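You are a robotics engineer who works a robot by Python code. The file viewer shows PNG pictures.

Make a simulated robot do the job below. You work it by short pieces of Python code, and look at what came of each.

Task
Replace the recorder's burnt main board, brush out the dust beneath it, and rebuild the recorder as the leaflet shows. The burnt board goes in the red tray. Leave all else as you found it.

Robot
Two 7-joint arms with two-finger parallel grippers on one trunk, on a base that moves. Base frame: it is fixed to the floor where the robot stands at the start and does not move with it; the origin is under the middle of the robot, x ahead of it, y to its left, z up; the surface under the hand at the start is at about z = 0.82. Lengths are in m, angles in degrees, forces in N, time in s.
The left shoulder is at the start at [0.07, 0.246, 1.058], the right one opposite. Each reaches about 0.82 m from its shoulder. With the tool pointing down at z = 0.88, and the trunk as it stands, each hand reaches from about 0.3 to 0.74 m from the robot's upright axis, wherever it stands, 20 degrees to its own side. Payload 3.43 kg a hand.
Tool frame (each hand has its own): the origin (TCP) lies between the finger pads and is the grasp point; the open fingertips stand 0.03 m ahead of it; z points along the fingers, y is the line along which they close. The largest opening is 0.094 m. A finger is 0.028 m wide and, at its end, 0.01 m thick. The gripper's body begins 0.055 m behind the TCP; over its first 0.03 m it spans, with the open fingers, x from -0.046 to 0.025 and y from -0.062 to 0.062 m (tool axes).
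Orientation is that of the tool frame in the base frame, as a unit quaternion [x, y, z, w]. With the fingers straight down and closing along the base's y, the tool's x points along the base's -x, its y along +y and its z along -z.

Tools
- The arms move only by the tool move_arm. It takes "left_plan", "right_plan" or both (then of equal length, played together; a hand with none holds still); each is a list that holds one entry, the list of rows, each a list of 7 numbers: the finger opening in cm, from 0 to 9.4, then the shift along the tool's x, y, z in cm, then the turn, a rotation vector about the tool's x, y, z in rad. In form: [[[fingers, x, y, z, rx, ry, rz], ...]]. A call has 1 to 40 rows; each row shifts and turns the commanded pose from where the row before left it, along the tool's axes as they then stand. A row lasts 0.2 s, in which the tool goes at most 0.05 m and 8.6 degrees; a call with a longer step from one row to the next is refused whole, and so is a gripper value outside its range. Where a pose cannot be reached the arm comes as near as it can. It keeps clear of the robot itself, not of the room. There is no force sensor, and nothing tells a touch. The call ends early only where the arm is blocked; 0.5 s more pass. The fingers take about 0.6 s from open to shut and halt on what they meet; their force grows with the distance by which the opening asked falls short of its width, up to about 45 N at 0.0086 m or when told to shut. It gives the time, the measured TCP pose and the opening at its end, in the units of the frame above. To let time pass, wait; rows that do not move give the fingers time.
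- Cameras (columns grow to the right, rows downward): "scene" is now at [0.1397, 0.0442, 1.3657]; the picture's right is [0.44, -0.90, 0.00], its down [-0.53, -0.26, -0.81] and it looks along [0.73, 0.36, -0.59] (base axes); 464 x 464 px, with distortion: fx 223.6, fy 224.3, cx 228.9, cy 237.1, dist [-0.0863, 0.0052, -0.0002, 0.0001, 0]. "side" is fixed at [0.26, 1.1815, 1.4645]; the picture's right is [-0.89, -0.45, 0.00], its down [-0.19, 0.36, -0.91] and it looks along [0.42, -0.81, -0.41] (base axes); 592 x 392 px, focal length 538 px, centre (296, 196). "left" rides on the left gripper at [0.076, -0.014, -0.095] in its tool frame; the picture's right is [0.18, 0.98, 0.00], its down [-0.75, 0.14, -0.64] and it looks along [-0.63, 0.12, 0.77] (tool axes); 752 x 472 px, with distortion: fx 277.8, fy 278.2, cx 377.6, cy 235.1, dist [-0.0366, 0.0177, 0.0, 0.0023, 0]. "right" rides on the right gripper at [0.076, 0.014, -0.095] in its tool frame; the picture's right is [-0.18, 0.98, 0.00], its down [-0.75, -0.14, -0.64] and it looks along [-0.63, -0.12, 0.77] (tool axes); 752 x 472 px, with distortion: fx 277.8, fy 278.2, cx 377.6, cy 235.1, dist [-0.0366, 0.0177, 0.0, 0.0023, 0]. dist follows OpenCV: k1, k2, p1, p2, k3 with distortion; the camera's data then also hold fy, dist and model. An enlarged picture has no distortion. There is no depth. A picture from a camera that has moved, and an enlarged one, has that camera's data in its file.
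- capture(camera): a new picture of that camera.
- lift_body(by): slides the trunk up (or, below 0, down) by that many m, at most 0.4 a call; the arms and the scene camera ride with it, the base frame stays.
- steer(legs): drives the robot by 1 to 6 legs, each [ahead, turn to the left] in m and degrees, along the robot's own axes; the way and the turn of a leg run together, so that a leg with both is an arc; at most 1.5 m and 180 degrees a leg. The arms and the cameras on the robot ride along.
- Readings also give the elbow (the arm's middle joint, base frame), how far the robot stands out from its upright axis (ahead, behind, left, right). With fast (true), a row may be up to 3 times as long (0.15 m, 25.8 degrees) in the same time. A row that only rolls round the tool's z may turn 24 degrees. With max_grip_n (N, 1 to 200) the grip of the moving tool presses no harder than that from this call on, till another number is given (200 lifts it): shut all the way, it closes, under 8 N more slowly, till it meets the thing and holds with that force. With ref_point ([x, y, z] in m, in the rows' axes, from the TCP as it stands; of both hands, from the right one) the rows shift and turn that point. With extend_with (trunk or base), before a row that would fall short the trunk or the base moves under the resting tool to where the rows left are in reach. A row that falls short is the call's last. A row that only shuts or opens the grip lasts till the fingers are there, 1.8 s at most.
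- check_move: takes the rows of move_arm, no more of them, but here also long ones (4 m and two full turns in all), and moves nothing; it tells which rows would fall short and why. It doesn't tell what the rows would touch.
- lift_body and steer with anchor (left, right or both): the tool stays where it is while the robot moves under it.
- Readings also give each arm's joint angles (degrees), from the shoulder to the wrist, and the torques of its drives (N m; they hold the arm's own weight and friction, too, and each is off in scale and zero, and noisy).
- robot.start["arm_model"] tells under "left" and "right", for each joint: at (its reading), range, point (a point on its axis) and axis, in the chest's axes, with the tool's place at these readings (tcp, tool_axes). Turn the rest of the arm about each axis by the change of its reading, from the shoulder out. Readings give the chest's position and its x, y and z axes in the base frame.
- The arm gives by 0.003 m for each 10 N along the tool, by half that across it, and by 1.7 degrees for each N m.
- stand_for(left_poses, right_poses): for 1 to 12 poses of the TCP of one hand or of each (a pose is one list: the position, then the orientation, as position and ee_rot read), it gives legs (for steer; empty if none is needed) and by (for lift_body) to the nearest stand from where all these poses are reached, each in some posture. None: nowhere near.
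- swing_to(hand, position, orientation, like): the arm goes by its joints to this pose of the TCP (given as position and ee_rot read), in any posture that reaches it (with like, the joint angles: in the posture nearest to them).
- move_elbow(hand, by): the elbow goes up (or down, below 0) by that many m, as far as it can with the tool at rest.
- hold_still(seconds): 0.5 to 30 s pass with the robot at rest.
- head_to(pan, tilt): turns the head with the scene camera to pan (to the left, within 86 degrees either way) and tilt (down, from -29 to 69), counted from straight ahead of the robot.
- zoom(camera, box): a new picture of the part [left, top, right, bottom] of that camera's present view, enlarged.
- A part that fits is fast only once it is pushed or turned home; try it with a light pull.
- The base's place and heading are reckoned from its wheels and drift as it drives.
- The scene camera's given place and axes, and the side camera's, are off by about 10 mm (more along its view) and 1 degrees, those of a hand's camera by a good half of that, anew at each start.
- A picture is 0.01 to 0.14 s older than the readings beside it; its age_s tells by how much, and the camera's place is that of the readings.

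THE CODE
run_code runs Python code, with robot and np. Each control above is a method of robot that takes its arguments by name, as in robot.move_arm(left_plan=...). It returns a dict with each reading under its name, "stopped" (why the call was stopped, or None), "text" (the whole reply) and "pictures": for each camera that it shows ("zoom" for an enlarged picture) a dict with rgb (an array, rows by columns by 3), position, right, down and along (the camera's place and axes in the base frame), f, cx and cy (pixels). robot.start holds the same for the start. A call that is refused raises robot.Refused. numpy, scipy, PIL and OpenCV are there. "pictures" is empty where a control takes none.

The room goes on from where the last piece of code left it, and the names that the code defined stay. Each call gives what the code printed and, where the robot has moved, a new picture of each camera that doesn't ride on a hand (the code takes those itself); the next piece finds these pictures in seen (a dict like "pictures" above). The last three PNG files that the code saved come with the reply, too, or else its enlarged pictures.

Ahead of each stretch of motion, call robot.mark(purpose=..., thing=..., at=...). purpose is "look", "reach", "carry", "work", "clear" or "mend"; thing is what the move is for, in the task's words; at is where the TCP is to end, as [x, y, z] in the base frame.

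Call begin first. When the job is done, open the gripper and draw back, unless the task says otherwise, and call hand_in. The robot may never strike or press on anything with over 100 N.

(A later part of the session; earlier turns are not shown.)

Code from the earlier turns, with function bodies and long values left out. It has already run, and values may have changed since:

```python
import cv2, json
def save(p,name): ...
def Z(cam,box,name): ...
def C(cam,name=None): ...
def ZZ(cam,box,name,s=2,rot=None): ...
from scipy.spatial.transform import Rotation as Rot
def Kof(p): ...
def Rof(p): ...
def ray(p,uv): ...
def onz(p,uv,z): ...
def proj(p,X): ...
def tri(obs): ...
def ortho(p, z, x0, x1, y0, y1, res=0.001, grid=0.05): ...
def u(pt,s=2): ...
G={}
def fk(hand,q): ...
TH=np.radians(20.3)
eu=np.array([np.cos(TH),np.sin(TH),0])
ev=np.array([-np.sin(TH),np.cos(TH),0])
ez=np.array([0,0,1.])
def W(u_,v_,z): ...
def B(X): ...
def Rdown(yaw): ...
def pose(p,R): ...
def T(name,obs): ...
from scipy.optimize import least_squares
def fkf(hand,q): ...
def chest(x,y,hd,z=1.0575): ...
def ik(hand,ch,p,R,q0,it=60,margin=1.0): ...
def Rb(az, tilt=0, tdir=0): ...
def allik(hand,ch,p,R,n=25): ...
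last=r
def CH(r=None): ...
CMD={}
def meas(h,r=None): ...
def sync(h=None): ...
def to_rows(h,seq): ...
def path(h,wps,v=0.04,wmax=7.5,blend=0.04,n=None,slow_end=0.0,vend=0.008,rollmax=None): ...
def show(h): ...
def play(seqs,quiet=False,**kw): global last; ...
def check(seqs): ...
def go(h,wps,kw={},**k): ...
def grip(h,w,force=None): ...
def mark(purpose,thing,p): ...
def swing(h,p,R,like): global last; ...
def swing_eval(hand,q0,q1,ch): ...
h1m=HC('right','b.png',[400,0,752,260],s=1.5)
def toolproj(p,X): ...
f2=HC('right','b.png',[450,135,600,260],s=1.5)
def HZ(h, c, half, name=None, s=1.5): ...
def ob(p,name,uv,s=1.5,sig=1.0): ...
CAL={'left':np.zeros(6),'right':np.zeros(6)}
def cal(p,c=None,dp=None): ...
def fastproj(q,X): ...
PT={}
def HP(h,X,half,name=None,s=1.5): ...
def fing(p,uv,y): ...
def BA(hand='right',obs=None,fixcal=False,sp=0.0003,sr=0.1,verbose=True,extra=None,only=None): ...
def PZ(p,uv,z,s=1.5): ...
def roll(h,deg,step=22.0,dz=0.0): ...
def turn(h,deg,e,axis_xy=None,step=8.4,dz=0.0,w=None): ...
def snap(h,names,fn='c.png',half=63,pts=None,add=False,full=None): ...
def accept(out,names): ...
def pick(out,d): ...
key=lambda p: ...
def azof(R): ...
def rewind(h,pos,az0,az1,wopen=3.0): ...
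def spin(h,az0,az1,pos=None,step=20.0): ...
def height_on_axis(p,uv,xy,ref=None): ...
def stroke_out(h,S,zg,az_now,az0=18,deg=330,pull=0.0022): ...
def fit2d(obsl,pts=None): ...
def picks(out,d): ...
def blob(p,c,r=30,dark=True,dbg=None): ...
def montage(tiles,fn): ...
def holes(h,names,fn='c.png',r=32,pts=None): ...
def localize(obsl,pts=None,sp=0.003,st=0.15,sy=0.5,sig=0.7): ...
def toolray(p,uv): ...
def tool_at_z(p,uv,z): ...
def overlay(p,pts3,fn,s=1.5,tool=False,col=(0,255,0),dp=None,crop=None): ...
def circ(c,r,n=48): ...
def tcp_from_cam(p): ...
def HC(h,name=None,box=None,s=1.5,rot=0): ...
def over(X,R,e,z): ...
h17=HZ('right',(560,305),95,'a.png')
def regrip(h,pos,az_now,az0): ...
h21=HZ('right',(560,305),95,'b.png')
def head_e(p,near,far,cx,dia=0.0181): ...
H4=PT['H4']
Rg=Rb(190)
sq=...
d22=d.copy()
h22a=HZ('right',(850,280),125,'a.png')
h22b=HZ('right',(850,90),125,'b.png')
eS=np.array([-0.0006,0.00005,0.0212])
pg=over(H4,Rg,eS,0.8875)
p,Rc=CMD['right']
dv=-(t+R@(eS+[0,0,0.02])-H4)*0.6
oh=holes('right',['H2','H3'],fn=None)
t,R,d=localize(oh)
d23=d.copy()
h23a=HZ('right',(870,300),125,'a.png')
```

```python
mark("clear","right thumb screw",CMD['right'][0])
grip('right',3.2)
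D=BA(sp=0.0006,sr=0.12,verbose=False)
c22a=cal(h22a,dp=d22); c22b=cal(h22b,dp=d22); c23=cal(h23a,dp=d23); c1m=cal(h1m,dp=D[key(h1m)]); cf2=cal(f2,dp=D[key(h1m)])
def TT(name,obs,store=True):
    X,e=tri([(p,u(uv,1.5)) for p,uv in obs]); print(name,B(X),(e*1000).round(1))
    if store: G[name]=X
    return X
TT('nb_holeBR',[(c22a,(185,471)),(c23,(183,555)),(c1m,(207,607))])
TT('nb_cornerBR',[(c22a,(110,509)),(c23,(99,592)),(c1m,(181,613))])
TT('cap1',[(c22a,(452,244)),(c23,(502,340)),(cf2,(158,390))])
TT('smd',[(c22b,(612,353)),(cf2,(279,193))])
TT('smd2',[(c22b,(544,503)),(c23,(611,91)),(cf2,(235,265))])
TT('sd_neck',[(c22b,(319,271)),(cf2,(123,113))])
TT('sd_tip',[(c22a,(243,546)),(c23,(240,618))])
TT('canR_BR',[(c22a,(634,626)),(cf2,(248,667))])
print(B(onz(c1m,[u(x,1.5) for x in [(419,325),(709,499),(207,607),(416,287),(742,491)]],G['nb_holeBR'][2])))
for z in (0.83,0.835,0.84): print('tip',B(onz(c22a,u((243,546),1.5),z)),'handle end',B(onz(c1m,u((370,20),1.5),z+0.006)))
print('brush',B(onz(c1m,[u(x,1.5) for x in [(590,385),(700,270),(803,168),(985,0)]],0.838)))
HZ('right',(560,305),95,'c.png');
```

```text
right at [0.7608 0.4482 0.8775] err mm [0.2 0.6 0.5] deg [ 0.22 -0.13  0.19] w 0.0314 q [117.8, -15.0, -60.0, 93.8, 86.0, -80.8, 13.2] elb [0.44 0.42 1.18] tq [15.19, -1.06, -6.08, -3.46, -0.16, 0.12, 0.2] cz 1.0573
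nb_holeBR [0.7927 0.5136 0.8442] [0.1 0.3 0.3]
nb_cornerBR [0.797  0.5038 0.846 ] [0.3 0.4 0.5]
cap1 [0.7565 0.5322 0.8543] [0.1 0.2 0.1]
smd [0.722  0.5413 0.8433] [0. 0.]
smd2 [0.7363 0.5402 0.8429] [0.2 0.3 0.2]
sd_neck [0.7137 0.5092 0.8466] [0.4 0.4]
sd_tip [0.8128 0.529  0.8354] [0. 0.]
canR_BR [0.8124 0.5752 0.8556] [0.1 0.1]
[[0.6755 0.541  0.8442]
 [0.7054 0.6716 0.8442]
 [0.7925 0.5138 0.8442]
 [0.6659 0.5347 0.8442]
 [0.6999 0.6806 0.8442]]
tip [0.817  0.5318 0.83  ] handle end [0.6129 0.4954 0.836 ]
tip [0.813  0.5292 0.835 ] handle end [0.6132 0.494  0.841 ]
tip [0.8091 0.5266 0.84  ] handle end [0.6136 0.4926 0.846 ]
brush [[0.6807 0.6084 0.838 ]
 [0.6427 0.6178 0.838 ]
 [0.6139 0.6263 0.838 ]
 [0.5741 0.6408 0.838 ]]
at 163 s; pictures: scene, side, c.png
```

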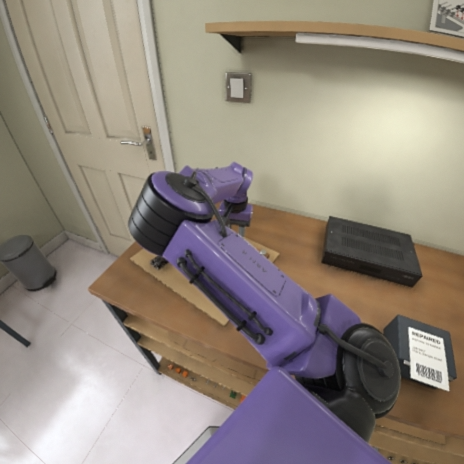

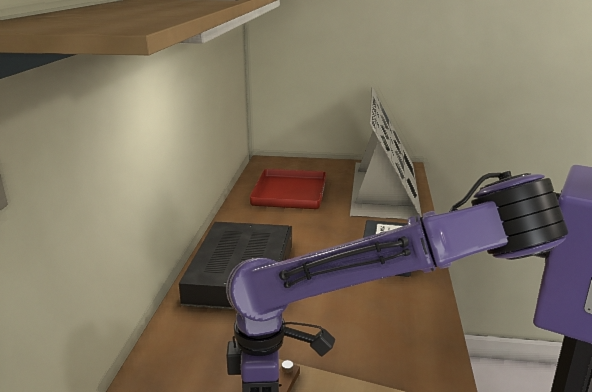

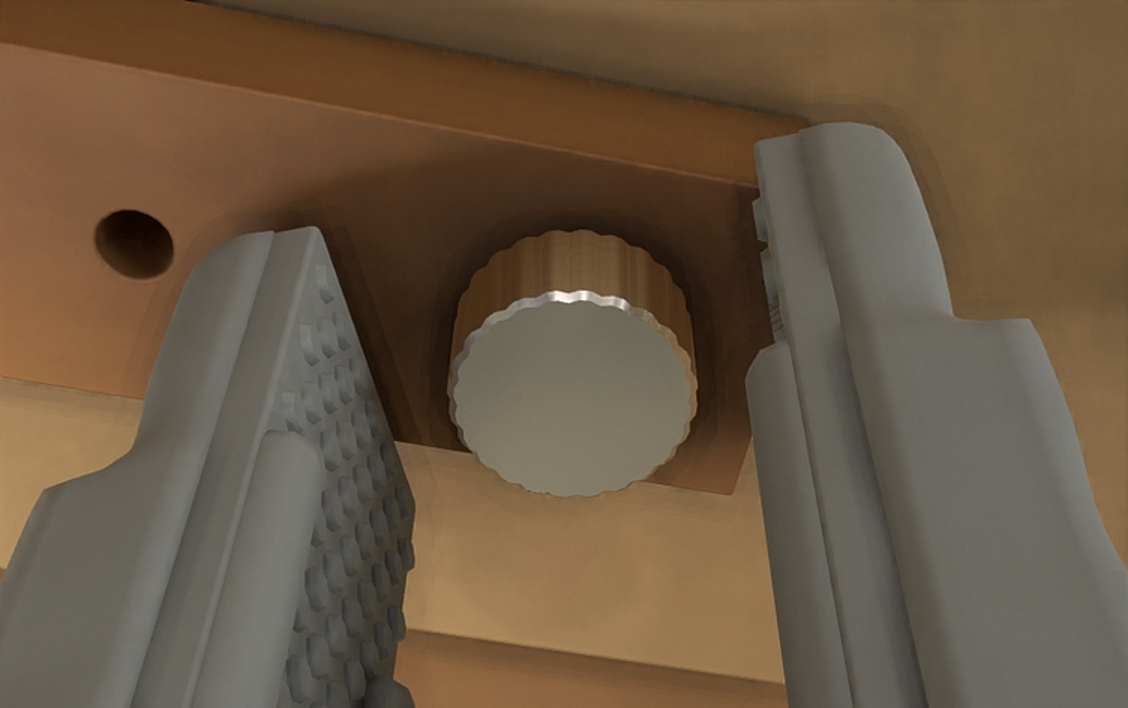

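```python
def side_R(h,lam,tau,yaw=0.0):
    Rz=Rot.from_euler('z',yaw,degrees=True).as_matrix(); a=Rz@eu; n=Rz@ev*(-1 if h=='left' else 1)
    l,tt=np.radians(lam),np.radians(tau); z0=np.sin(l)*a-np.cos(l)*ez; x=np.cos(l)*a+np.sin(l)*ez; z=np.cos(tt)*z0+np.sin(tt)*n
    return np.stack([x,np.cross(z,x),z],1),n
def side_pose(h,centre,lam=48,tau=30,gap=0.0,yaw=0.0,zc=0.860,hw=0.1365):
    R,n=side_R(h,lam,tau,yaw); s=-np.sign(R[:,1]@n); tip=np.array([centre[0],centre[1],zc])-n*(hw+gap)
    return tip-R@np.array([0,s*0.047,0.03]),R
c0=np.array([0.0618,0.2269]); 
for hd in (4,):
  ch2=chest(c0[0],c0[1],20.3+hd)
  for h in ('left','right'):
    for nm,cc in (('pick',W(0.892,0.030,0)),('put',W(0.925,0.355,0))):
        p,R=side_pose(h,cc); print(hd,h,nm,B(p))
        sol=allik(h,ch2,p,R,40)
        sol=[s for s in sol if s[1][3][2]>1.04 and s[0][1]<90]
        for q,P in sorted(sol,key=lambda s:(np.sign(s[0][5]),-s[1][3][2]))[::2]: print('   ',q.round(0),B(P[3]).round(2))
```

```text
4 left pick [0.8552 0.1408 0.8931]
    [115. -19.  17.  54.  54. -14. 141.] [0.45 0.36 1.14]
    [111. -12.  30.  54.   8. -11. 171.] [0.46 0.39 1.14]
    [111. -12.  30.  54.   8. -11. 171.] [0.46 0.39 1.14]
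    [ 110.   -9.   36.   54.  -16.  -11. -171.] [0.47 0.4  1.13]
    [ 101.   -1.   57.   54.  -68.  -20. -136.] [0.48 0.43 1.1 ]
    [ 113.  -14.   25.   54. -158.   11.  -29.] [0.46 0.38 1.14]
    [110.  -9.  35.  54. 163.  11.   1.] [0.47 0.4  1.13]
    [108.  -7.  39.  54. 146.  12.  13.] [0.47 0.41 1.13]
    [94.  3. 72. 54. 83. 28. 34.] [0.48 0.45 1.07]
4 left put [0.8882 0.4658 0.8931]
    [112.  10.   4.  50.  71. -46. 123.] [0.46 0.51 1.14]
    [ 93.  33.  72.  50. -27. -40. 163.] [0.44 0.59 1.06]
    [ 89.  34.  80.  50. -35. -42. 167.] [0.44 0.6  1.05]
    [ 109.   19.   22.   50. -157.   39.  -70.] [0.45 0.54 1.12]
    [101.  29.  50.  50. 162.  37. -50.] [0.44 0.58 1.09]
    [ 95.  32.  66.  50. 141.  39. -41.] [0.44 0.59 1.07]
    [ 89.  34.  80.  50. 123.  42. -35.] [0.44 0.6  1.05]
4 right pick [ 0.8552 -0.0808  0.8931]
    [127.  30.   7.  76.  61. -32. 108.] [ 0.45 -0.18  1.19]
    [ 126.   13.  -12.   76. -110.   48. -103.] [ 0.47 -0.11  1.2 ]
    [116.  50.  39.  76. 161.  24. -44.] [ 0.43 -0.24  1.13]
    [107.  55.  55.  76. 136.  28. -29.] [ 0.42 -0.26  1.1 ]
    [100.  57.  65.  76. 124.  31. -23.] [ 0.42 -0.27  1.08]
4 right put [0.8882 0.2442 0.8931]
    [115. -16.   4.  56.  78. -19. 129.] [0.48 0.05 1.15]
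    [112.  -3.  28.  56.   6. -10. 171.] [ 0.5  -0.    1.14]
    [112.  -3.  28.  56.   6. -10. 171.] [ 0.5  -0.    1.14]
    [ 115.  -22.   -6.   56. -100.   25.  -65.] [0.47 0.07 1.15]
    [ 112.   -5.   25.   56. -163.   10.  -26.] [0.5  0.01 1.14]
    [110.  -0.  33.  56. 159.  10.   3.] [ 0.5  -0.01  1.13]
    [93. 13. 73. 56. 79. 29. 35.] [ 0.51 -0.06  1.06]
at 163 s; pictures: none, as the robot has not moved
```

```python
def armpath_check(h,seq,q0,ch,every=4):
    q=np.array(q0,float)
    for i,(p,R,w) in enumerate(seq):
        q,e,P=ik(h,ch,p,R,q)
        if i%every==0 or i==len(seq)-1 or e>1e-3: print(i,B(p).round(3),q.round(0),round(e,4),B(P[3]).round(2))
    return q
def resync(h):
    t,R=HC(h)['tcp']; tm,Rm_=meas(h)
    CMD[h]=((t+tm)/2,Rot.from_matrix(np.array([R,Rm_])).mean().as_matrix())
resync('left'); resync('right')
dturn=24.3-87.1
Rt=Rot.from_euler('z',-dturn,degrees=True).as_matrix(); ax=np.array([0.0618,0.2269,0])
cc=W(0.892,0.030,0); pre={}
for h in ('left','right'):
    p,R=side_pose(h,cc,lam=45,tau=30,gap=0.025,zc=0.94); pre[h]=(ax+Rt@(p-ax),Rt@R); print(h,B(pre[h][0]))
ch=CH()
def jmid(h,q0,q1,s):
    p,R,P,A=fkf(h,np.array(q0)+(np.array(q1)-np.array(q0))*s); return ch[1]@p+ch[0],ch[1]@R
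qL,e,P=ik('left',ch,*pre['left'],[115,-15,17,54,54,-14,141]); print(qL,e)
qR,e,P=ik('right',ch,*pre['right'],[127,25,0,76,61,-32,108]); print(qR,e)
p,R=CMD['right']
wl=[(CMD['left'][0]*0.5+pre['left'][0]*0.5,jmid('left',last['left_joint angles'],qL,0.5)[1],9.4),(*pre['left'],9.4)]
wr=[(p+[0,0,0.07],R,4.0),(W(0.755,0.57,0.97),jmid('right',last['right_joint angles'],qR,0.5)[1],8.0),(*pre['right'],9.4)]
n=max(len(path('left',wl,wmax=8)),len(path('right',wr,wmax=8)))
sl_=path('left',wl,n=n,wmax=8,blend=0.15); sr_=path('right',wr,n=n,wmax=8,blend=0.035)
armpath_check('left',sl_,last['left_joint angles'],ch); armpath_check('right',sr_,last['right_joint angles'],ch)
print(n,check({'left':sl_,'right':sr_}))
```

```text
left [0.4887 0.8204 0.975 ]
right [0.7302 0.6962 0.975 ]
[124.9591 -19.9292  10.15    54.5339  55.553  -28.7685 157.3454] 1.522524662064763e-05
[135.5388  23.344   -3.8622  71.7959  60.781  -46.7632 127.6884] 8.651053133713847e-06
0 [-0.071  0.699  1.033] [169. -17. -36. 116.  45. -79. -20.] 0.0 [0.03 0.4  1.33]
4 [0.024 0.72  1.023] [168. -22. -27. 115.  57. -75.   7.] 0.0 [0.06 0.39 1.32]
8 [0.139 0.745 1.011] [167. -22. -11. 109.  57. -60.  44.] 0.0 [0.07 0.39 1.31]
12 [0.241 0.767 1.001] [159. -22.  -3.  97.  56. -54.  81.] 0.0 [0.08 0.42 1.3 ]
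16 [0.329 0.786 0.991] [148. -22.  -2.  83.  64. -53. 108.] 0.0 [0.1  0.46 1.27]
20 [0.415 0.804 0.983] [137. -22.   1.  70.  70. -44. 131.] 0.0 [0.12 0.5  1.23]
24 [0.484 0.819 0.975] [126. -22.   6.  56.  63. -31. 153.] 0.0 [0.13 0.52 1.19]
25 [0.489 0.82  0.975] [125. -22.   7.  55.  62. -30. 155.] 0.0 [0.13 0.52 1.19]
0 [0.761 0.448 0.883] [118. -15. -60.  94.  86. -82.  14.] 0.0001 [0.44 0.42 1.18]
4 [0.761 0.459 0.949] [125. -15. -62.  90.  84. -91.  26.] 0.0 [0.44 0.4  1.21]
8 [0.758 0.51  0.959] [126.  -9. -57.  81.  88. -95.  56.] 0.0 [0.46 0.39 1.21]
12 [0.755 0.561 0.968] [126.  -7. -53.  75.  93. -94.  82.] 0.0 [0.48 0.39 1.22]
16 [0.747 0.61  0.972] [126.  -3. -47.  71.  99. -91. 103.] 0.0 [0.49 0.38 1.21]
20 [0.738 0.659 0.974] [126.  -1. -41.  70. 107. -83. 118.] 0.0 [0.5  0.38 1.21]
24 [0.731 0.694 0.975] [126.  -2. -38.  72. 113. -74. 126.] 0.0 [0.49 0.38 1.21]
25 [0.73  0.696 0.975] [126.  -2. -37.  72. 113. -74. 126.] 0.0 [0.49 0.38 1.21]
26 every row is in reach
at 163 s; pictures: scene, side
```

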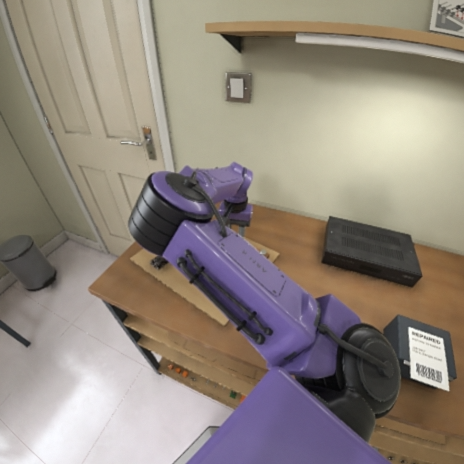

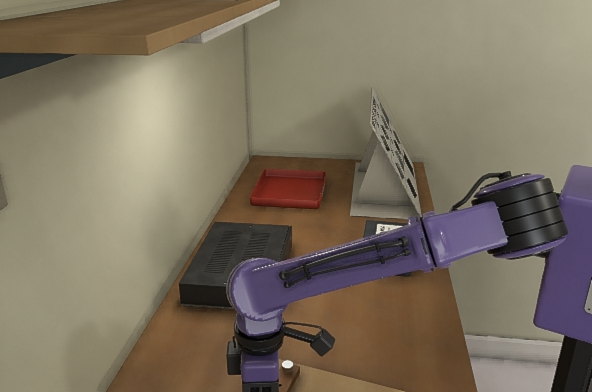

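```python
mark("reach","recorder's cover",side_pose('right',cc,45)[0])
r=play({'left':sl_,'right':sr_})
if not r['stopped']:
    robot.head_to(pan=-5,tilt=36)
    last=robot.steer(legs=[[0,dturn]]); print(last['stopped'],last['robot x, y, heading'])
    resync('left'); resync('right'); show('left'); show('right')
    hl=HC('left','a.png'); hr=HC('right','b.png')
```

```text
left at [0.4882 0.8204 0.9771] err mm [-0.4  0.   2.1] deg [0.1  0.06 0.23] w 0.0939 q [124.8, -19.6, 11.0, 54.1, 53.4, -28.7, 158.8] elb [0.12 0.53 1.19] tq [17.61, 4.62, -0.03, -7.38, 0.24, 0.4, -0.03] cz 1.0572
right at [0.7297 0.6958 0.9731] err mm [-0.5 -0.5 -1.9] deg [-0.1  -0.05 -0.27] w 0.0915 q [125.8, -2.7, -37.7, 72.4, 113.9, -73.9, 125.9] elb [0.49 0.39 1.21] tq [17.8, -2.1, -3.13, -6.64, 0.39, 0.28, 0.22] cz 1.0572
None [0.0628, 0.2242, 21.4]
left at [0.8523 0.1276 0.9765] err mm [-0.9  0.3 -0.2] deg [ 0.05 -0.07  0.02] w 0.0939 q [123.7, -15.6, 17.9, 53.9, 38.6, -26.2, 165.1] elb [0.45 0.36 1.19] tq [17.38, 4.17, 0.91, -7.37, 0.27, 0.48, 0.01] cz 1.0572
right at [ 0.8395 -0.1424  0.9725] err mm [ 0.1 -0.1 -0.7] deg [-0.06  0.15 -0.07] w 0.0915 q [125.7, -2.5, -37.6, 72.2, 113.7, -73.7, 125.8] elb [ 0.46 -0.06  1.21] tq [18.04, -1.54, -3.01, -5.72, 0.48, 0.28, 0.11] cz 1.0572
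at 175 s; pictures: scene, side, a.png, b.png
```

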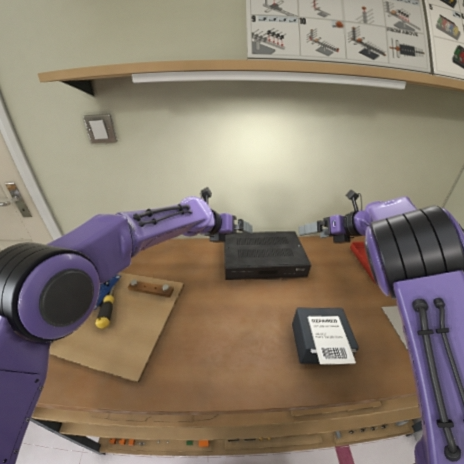

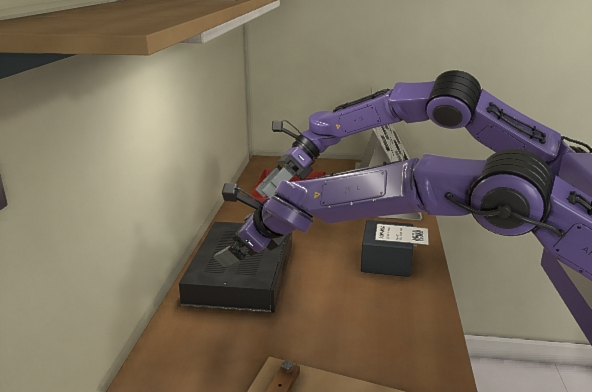

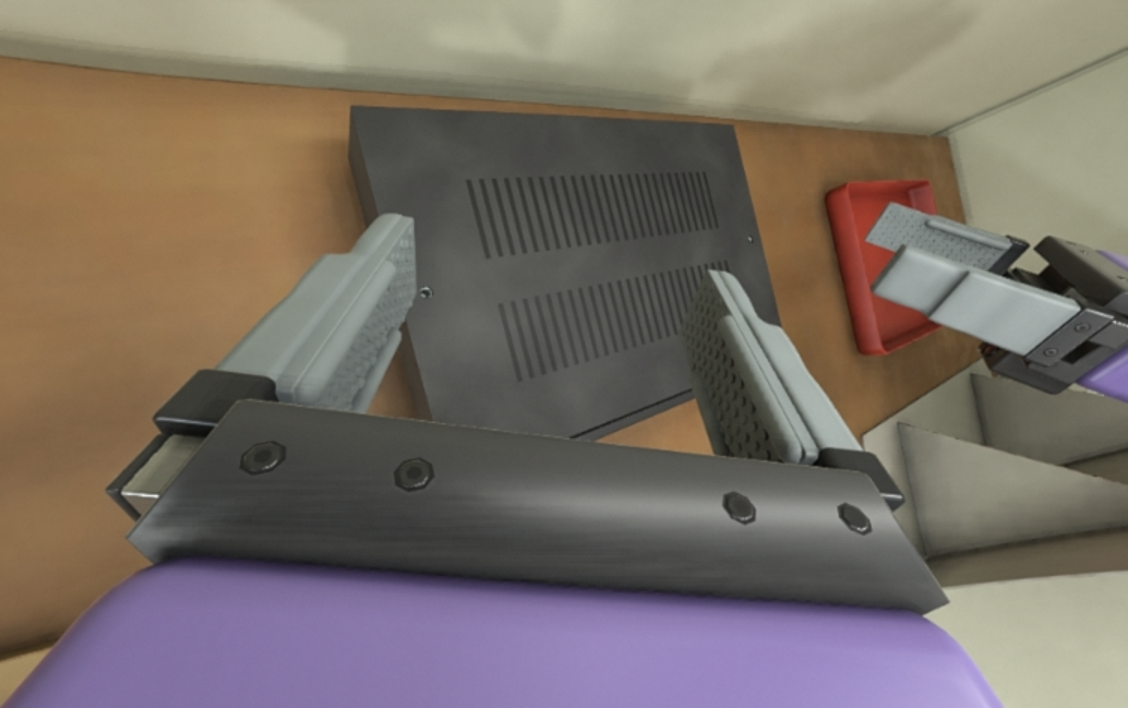

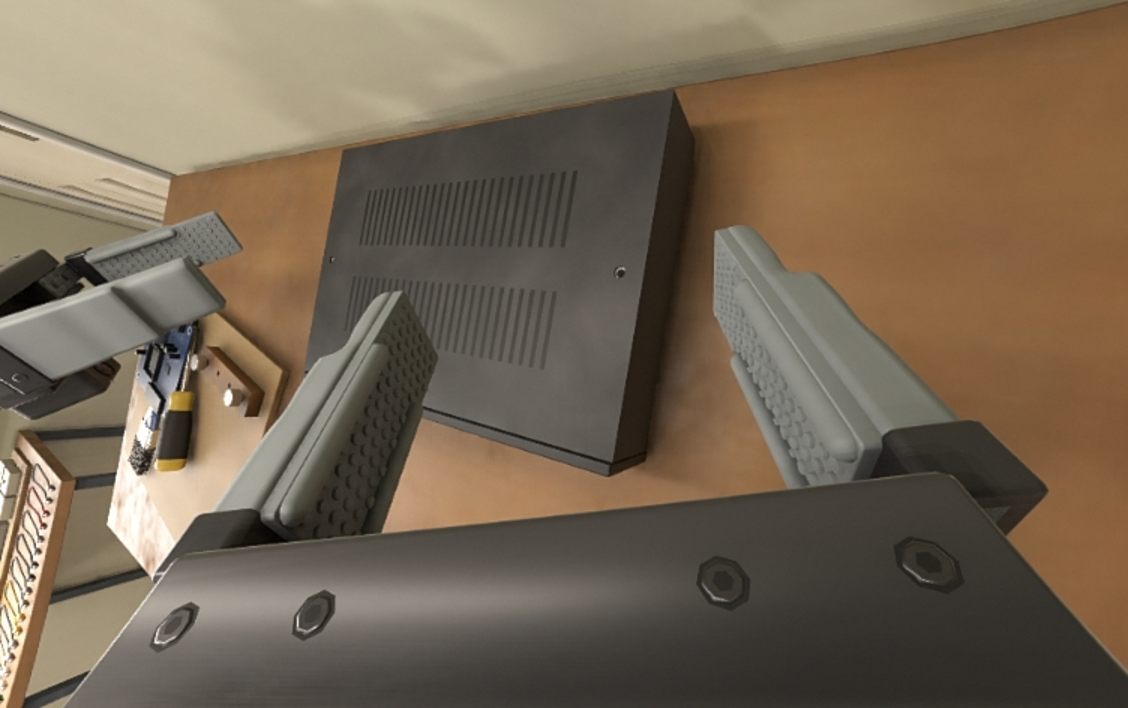

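```python
r1=HZ('right',(600,170),110,'a.png'); r2=HZ('right',(570,400),100,'b.png'); r3=HZ('right',(380,215),95,'c.png')
```

```text
at 175 s; pictures: a.png, b.png, c.png
```

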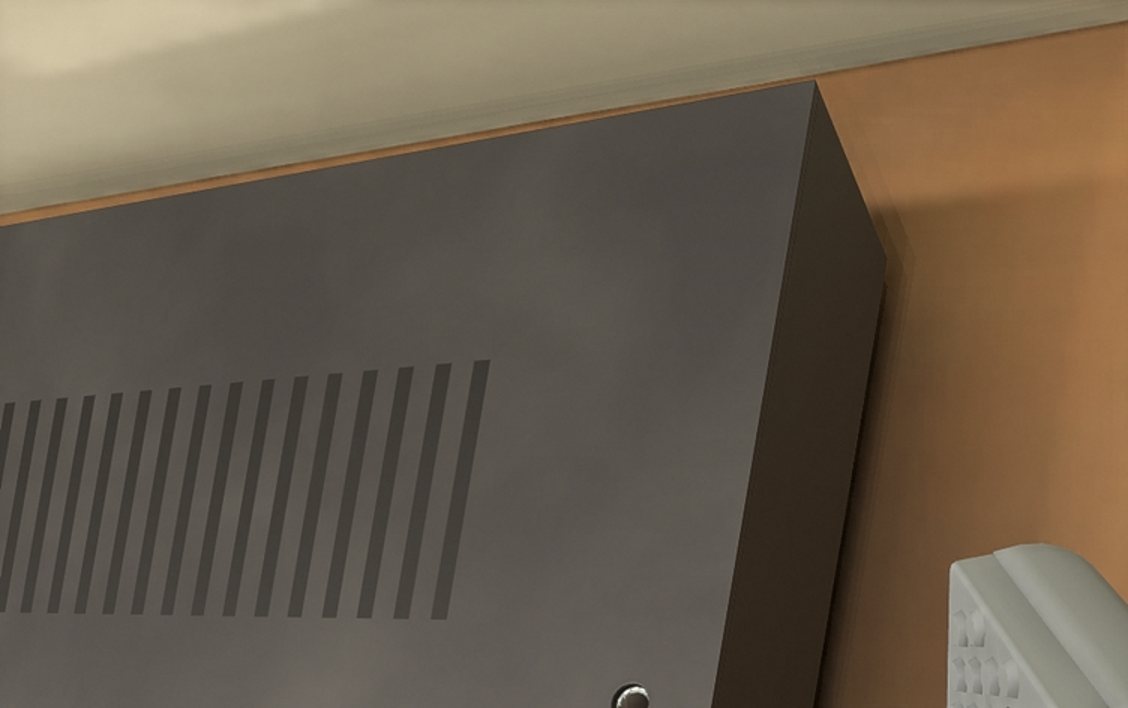

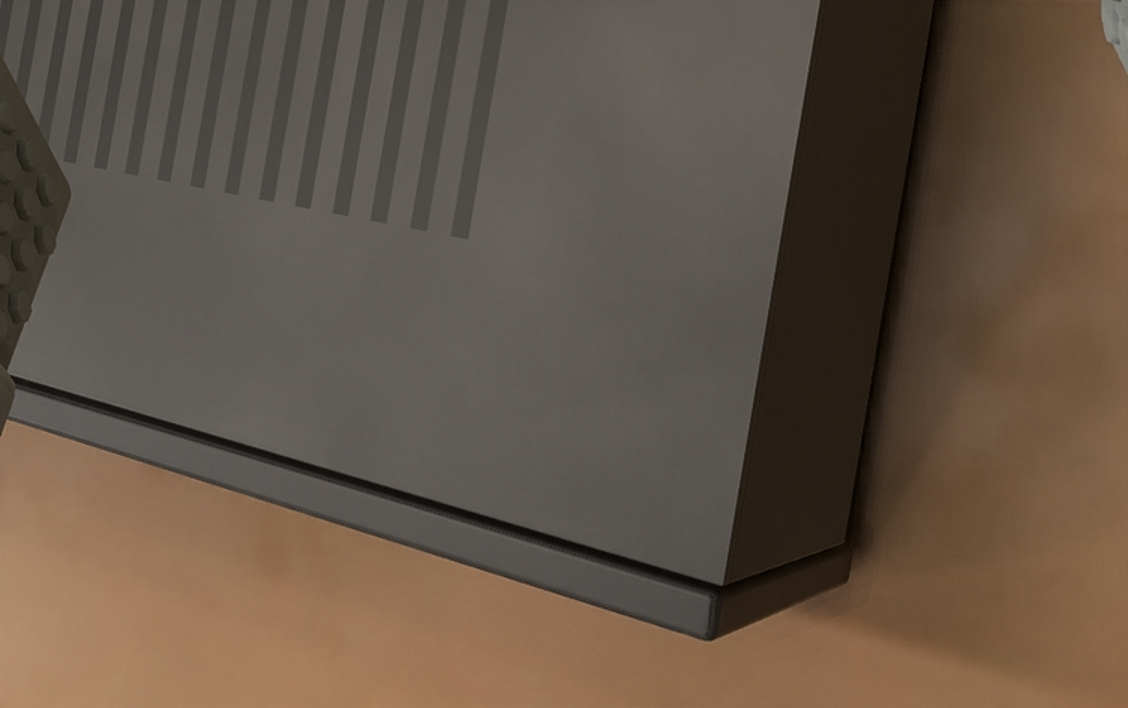

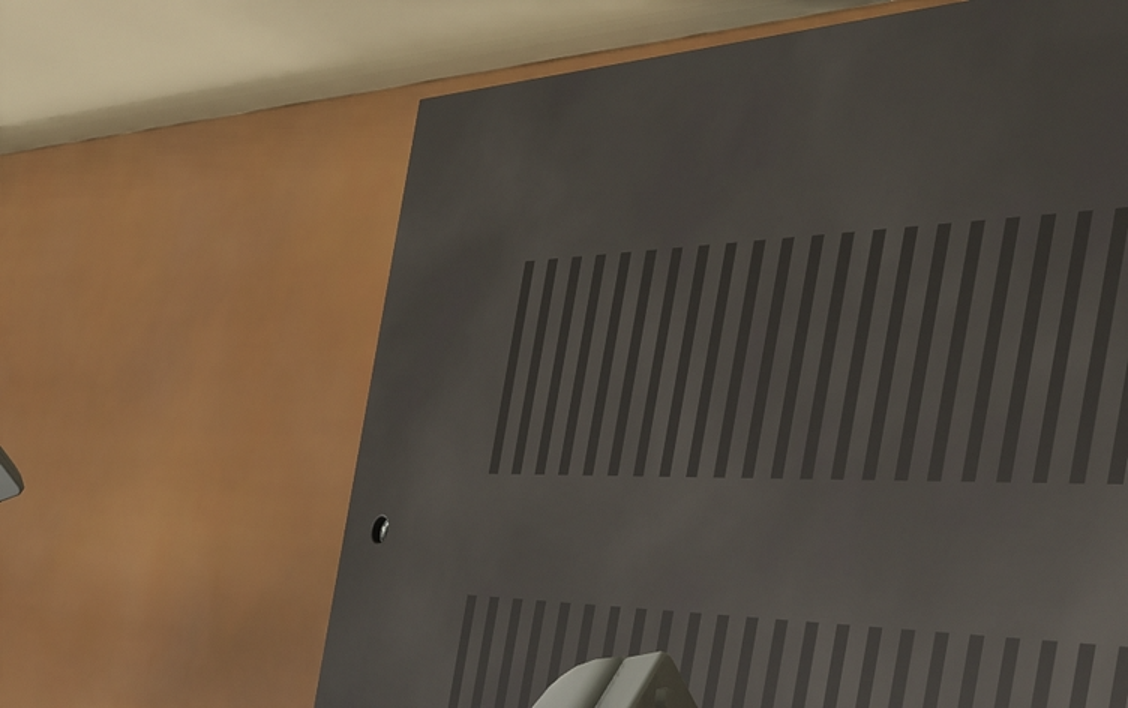

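```python
l1=HZ('left',(440,210),125,'a.png'); l2=HZ('left',(700,230),125,'b.png'); l3=HZ('left',(470,330),80,'c.png')
```

```text
at 175 s; pictures: a.png, b.png, c.png
```

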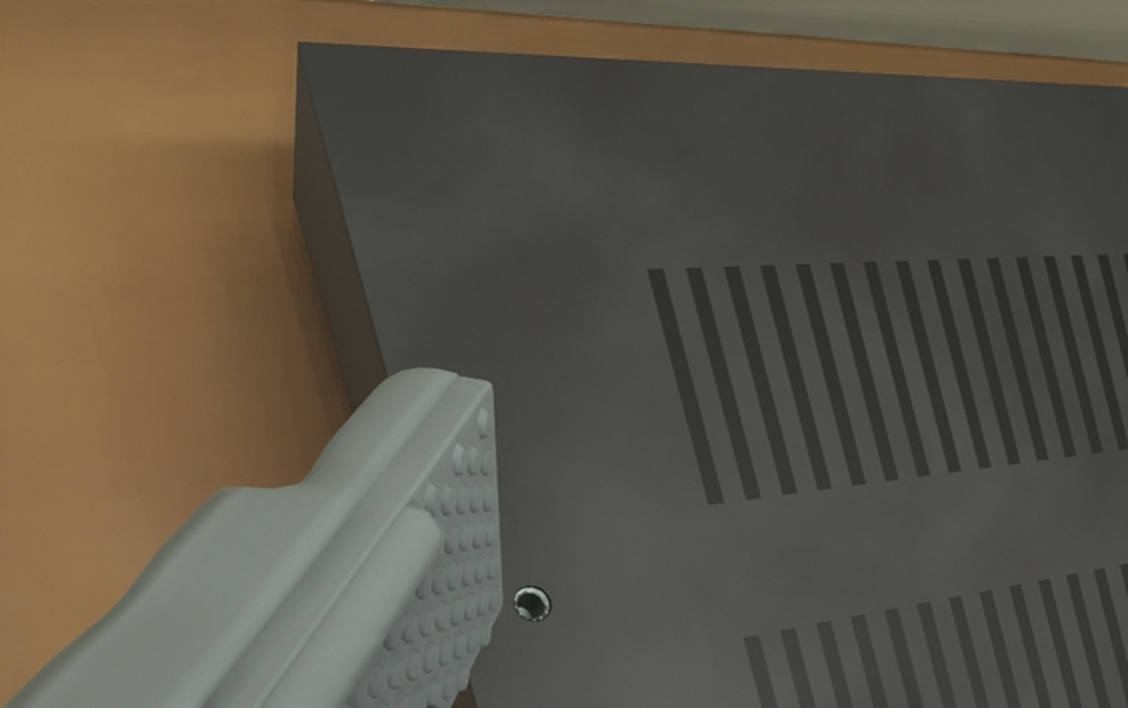

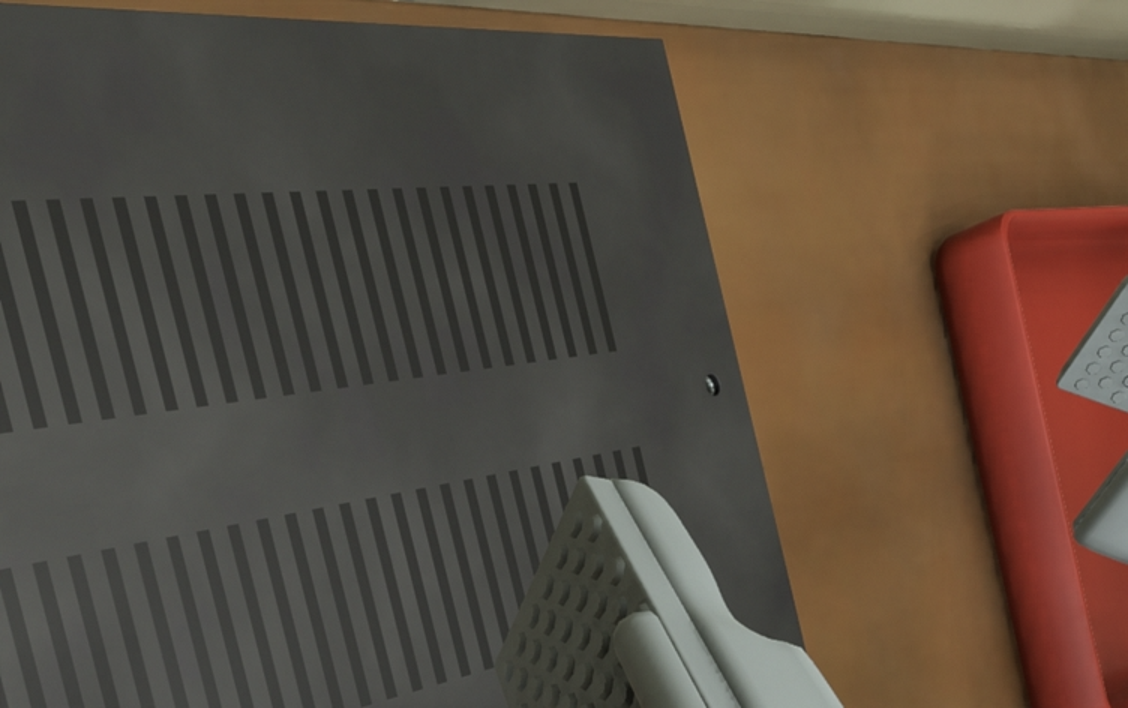

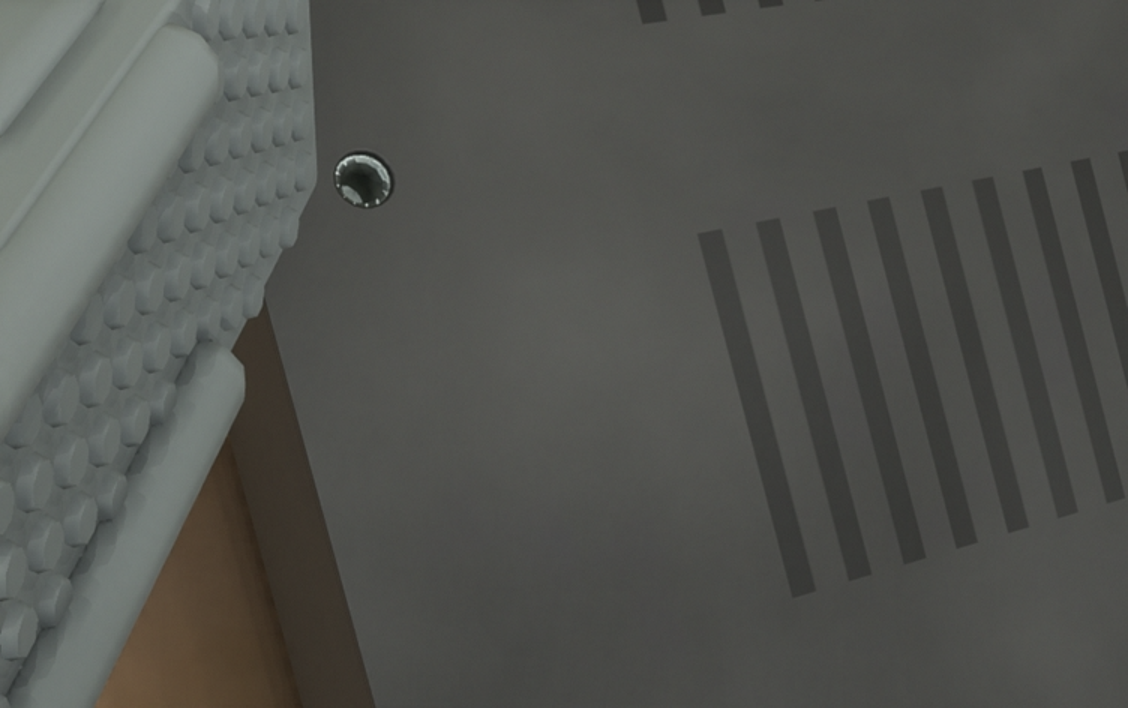

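```python
def cover_model(hw=0.138,af=-0.092,ab=0.092,vb=0.0912,hb=0.1257,hs=0.0467):
    m={}
    for S_,sg in (('L',1),('R',-1)):
        m['cF'+S_]=(af,sg*hw,0); m['cB'+S_]=(ab,sg*hw,0); m['cF'+S_+'b']=(af,sg*hw,-hs); m['cB'+S_+'b']=(ab,sg*hw,-hs); m['h'+S_]=(0,sg*hb,0)
        m['vF'+S_+'_f']=(-0.0542,sg*vb,0); m['vF'+S_+'_b']=(-0.012,sg*vb,0); m['vB'+S_+'_f']=(0.012,sg*vb,0); m['vB'+S_+'_b']=(0.0542,sg*vb,0)
    return {k:np.array(v,float) for k,v in m.items()}
def frame(uvz,yaw,rx=0,ry=0):
    R=Rot.from_euler('z',TH+np.radians(yaw)).as_matrix()@Rot.from_rotvec(np.radians([rx,ry,0])).as_matrix(); return W(*uvz),R
def place(m,F): return {k:F[0]+F[1]@v for k,v in m.items()}
def OL(p,d,s=1.5): return [(p,n,np.array(u(uv,s))) for n,uv in d.items()]
oR=OL(r1,{'cBR':(815,80),'cBRb':(888,260),'vBR_b':(490,359),'vBR_f':(447,619)})+OL(r2,{'cFR':(723,585),'cFRb':(846,542),'vFR_f':(468,238)})+OL(r3,{'cBL':(420,99),'vBL_b':(525,261),'vBL_f':(489,473),'vFL_b':(467,595),'hL':(380,529)})
oL=OL(l1,{'cBL':(299,42),'cBLb':(293,198),'vBL_b':(647,269),'vBL_f':(708,504),'hL':(532,603),'vFL_b':(743,637)})+OL(l2,{'cBR':(663,39),'vBR_b':(577,182),'vBR_f':(616,351),'vFR_b':(640,447),'hR':(712,385)})+OL(l3,{'vFL_b':(697,234),'vFL_f':(792,597),'hL':(364,179)})
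fL=[(l1,(493,381),(0.014,-0.0481,0.03)),(l1,(503,606),(-0.014,-0.0481,0.03)),(l2,(583,475),(0.014,0.0481,0.03)),(l2,(495,665),(-0.014,0.0481,0.03))]
def res(x):
    F=frame(x[:3],x[3]*100); m=place(cover_model(*x[4:10]),F); cl=x[10:16]; dR=x[16:22]; dL=x[22:28]
    r=[fastproj(cal(p,dp=dR),m[n])[0]-uv for p,n,uv in oR]+[fastproj(cal(p,cl,dL),m[n])[0]-uv for p,n,uv in oL]
    r+=[(fastproj(cal(p,cl),p['tcp'][0]+p['tcp'][1]@np.array(X))[0]-u(uv,1.5))/1.5 for p,uv,X in fL]
    r+=[dR[:3]/0.0008,dL[:3]/0.0008,dR[3:]/0.002,dL[3:]/0.002,cl[:3]/0.01,cl[3:]/0.02,[(x[2]-0.878)/0.001,(x[7]-0.0912)/0.0005]]
    return np.concatenate(r)
x0=np.r_[0.892,0.03,0.878,0.004,0.138,-0.092,0.092,0.0912,0.1257,0.0467,np.zeros(18)]
s=least_squares(res,x0,x_scale=0.001); x=s.x
print('cover',x[:3],x[3]*100,'dims',x[4:10]); print('calL',x[10:13]*1000,np.degrees(x[13:16])); print(B(x[16:19])*1000,np.degrees(x[19:22]),B(x[22:25])*1000,np.degrees(x[25:28]))
print(s.fun[:2*(len(oR)+len(oL)+4)].round(1))
print((np.sqrt(np.diag(np.linalg.inv(s.jac.T@s.jac)))*1000).round(1))
```

```text
cover [0.8889 0.0122 0.8784] -0.5655093562873028 dims [ 0.1376 -0.0914  0.0914  0.0912  0.125   0.0484]
calL [-4.4046  2.9714  0.7162] [-0.0034  0.2026 -0.1625]
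[ 0.2042 -0.6573 -0.6708] [-0.0391  0.0678 -0.0868] [-0.2042  0.6573  0.3877] [-0.0149  0.0093  0.0636]
[ 0.4 -0.3 -0.3  0.3  0.6 -0.1  0.  -0.4 -0.1 -0.2 -0.7  0.   0.2  0.4 -0.3  0.2  0.9 -0.1  0.1  0.3  0.5 -0.3 -1.1  0.2 -0.7 -0.2  0.3  0.4 -0.
 -0.2  0.3  0.4  0.5 -0.3  0.   0.2  0.1 -0.2 -0.5  0.2  0.2  0.1 -0.8 -0.4  0.9 -0.1 -0.2 -0.2 -0.2  0.6  0.1 -0.2  0.3 -0.6  0.6 -0.1 -0.3 -0.5
 -0.5  1.2]
[0.6 0.6 0.6 1.  0.2 0.3 0.2 0.2 0.3 0.4 0.4 0.5 0.4 3.3 2.7 2.  0.6 0.7 0.6 1.1 1.6 1.7 0.6 0.7 0.6 1.9 1.9 1.8]
at 175 s; pictures: none, as the robot has not moved
```

```python
CAL['left']=x[10:16].copy(); COV=cover_model(0.1376,-0.0914,0.0914,0.0912,0.125,0.0478)
Fc=frame(x[:3],x[3]*100); cc=Fc[0].copy(); cyaw=x[3]*100
for h,dp in (('right',x[16:22]),('left',x[22:28])):
    t,R=(r1 if h=='right' else l1)['tcp']; CMD[h]=(t+dp[:3],cv2.Rodrigues(dp[3:].copy())[0]@R)
def both(wl,wr,**k):
    n=max(len(path('left',wl,**k)),len(path('right',wr,**k)))
    return {'left':path('left',wl,n=n,**k),'right':path('right',wr,n=n,**k)}
def SP(h,c,gap,zc,yaw=None): return side_pose(h,c,45,30,gap,cyaw if yaw is None else yaw,zc,0.1376)
mark("reach","recorder's cover",SP('right',cc,0,0.860)[0])
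sq=both(*[[(*SP(h,cc,0.014,0.895),9.4),(*SP(h,cc,0.009,0.864),9.4),(*SP(h,cc,0.004,0.859),9.4)] for h in ('left','right')],v=0.025,slow_end=0.008,blend=0.01)
print(check(sq)); play(sq)
hl=HZ('left',(440,280),125,'a.png'); hr=HZ('right',(700,290),125,'b.png')
```

```text
every row is in reach
left at [0.8543 0.1296 0.8949] err mm [-0.7  1.1  0.9] deg [ 0.07 -0.04 -0.13] w 0.0939 q [114.7, -15.1, 19.6, 54.2, 37.6, -15.7, 156.3] elb [0.46 0.36 1.15] tq [17.49, 2.65, 1.15, -7.03, 0.16, 0.51, 0.05] cz 1.0589
right at [ 0.852  -0.103   0.8938] err mm [-0.8  0.3 -0.2] deg [ 0.03  0.17 -0.03] w 0.0915 q [116.8, -3.6, -33.1, 69.6, 118.1, -68.5, 117.5] elb [ 0.48 -0.04  1.17] tq [18.07, -1.02, -2.55, -6.58, 0.43, 0.24, 0.08] cz 1.0589
at 177 s; pictures: scene, side, a.png, b.png
```

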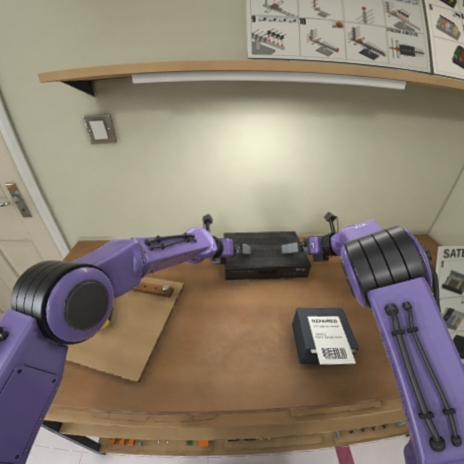

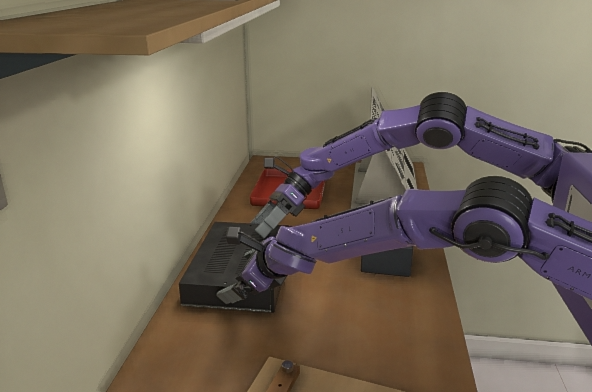

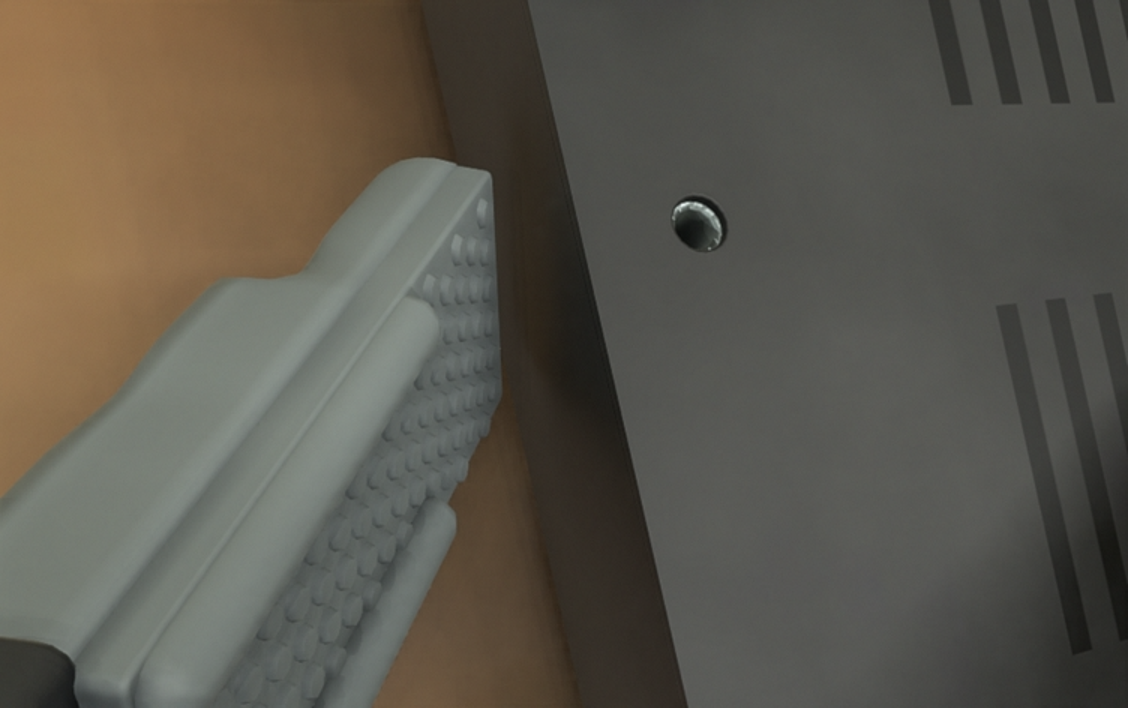

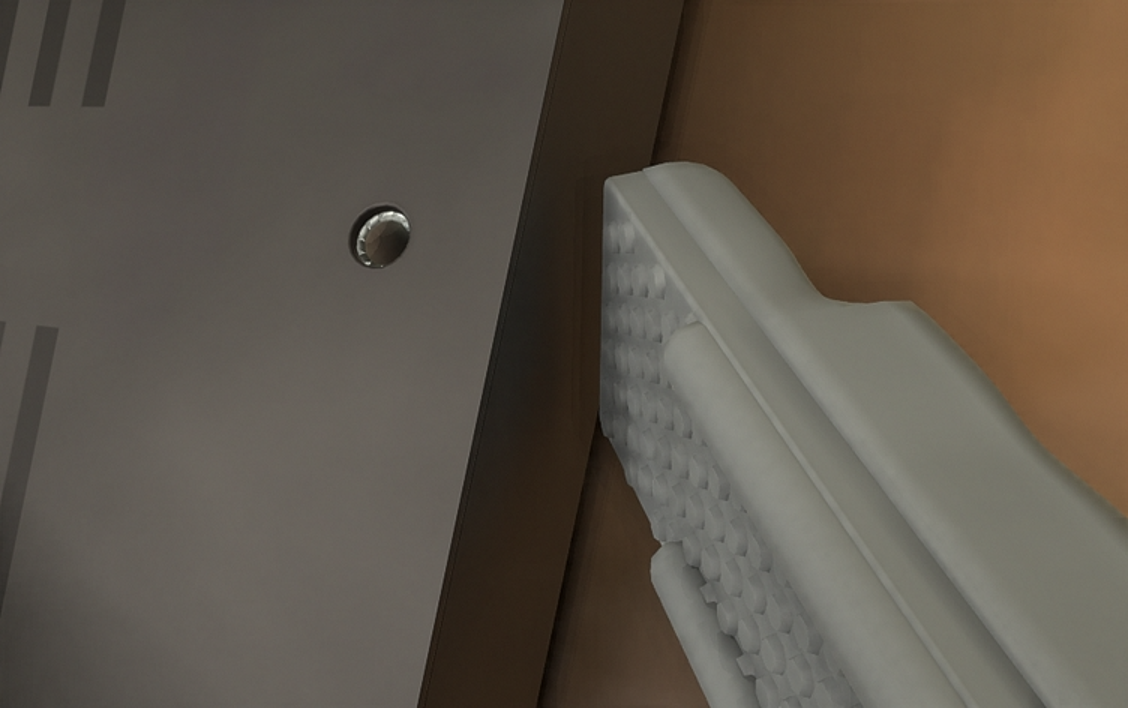

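```python
TQ0={h:np.array(last[h+'_joint torques']) for h in ('left','right')}
def force(h,pt=(0,0,0.03),r=None,base=None):
    r=r or last; p,R,P,A=fkf(h,r[h+'_joint angles']); c,Rc=CH(r); X=p+R@np.array(pt)
    J=np.cross(A,X-P); d=np.array(r[h+'_joint torques'])-(TQ0[h] if base is None else base); w=1/np.array([0.9,0.9,0.7,0.6,0.15,0.15,0.1])
    F=np.linalg.lstsq(J*w[:,None],d*w,rcond=None)[0]
    return B(Rc@F).round(1)   # force the hand exerts
mark("work","recorder's cover",SP('right',cc,-0.003,0.859)[0])
sq={h:[(*SP(h,cc,g,0.859),9.4) for g in (0.002,0.0,-0.0015,-0.003)] for h in ('left','right')}
play(sq); print(force('left'),force('right'))
hl=HZ('left',(440,280),125,'a.png'); hr=HZ('right',(700,290),125,'b.png')
```

```text
left at [0.8553 0.1242 0.8922] err mm [ 0.3  2.7 -1.8] deg [ 0.46 -0.09  0.15] w 0.0939 q [114.6, -16.6, 18.3, 53.3, 37.9, -15.8, 157.9] elb [0.46 0.35 1.15] tq [18.08, -0.91, 3.66, -7.22, 0.44, 0.0, 0.0] cz 1.0589
right at [ 0.8522 -0.0984  0.8929] err mm [-0.6 -2.1 -1.1] deg [-0.5   0.16 -0.67] w 0.0919 q [117.2, -4.5, -33.0, 70.4, 118.1, -67.4, 117.2] elb [ 0.48 -0.04  1.17] tq [19.24, -4.12, 0.48, -7.16, 0.63, -0.76, 0.1] cz 1.0589
[-2.2 -5.3  1.4] [-1.1  6.   1.3]
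at 178 s; pictures: scene, side, a.png, b.png
```

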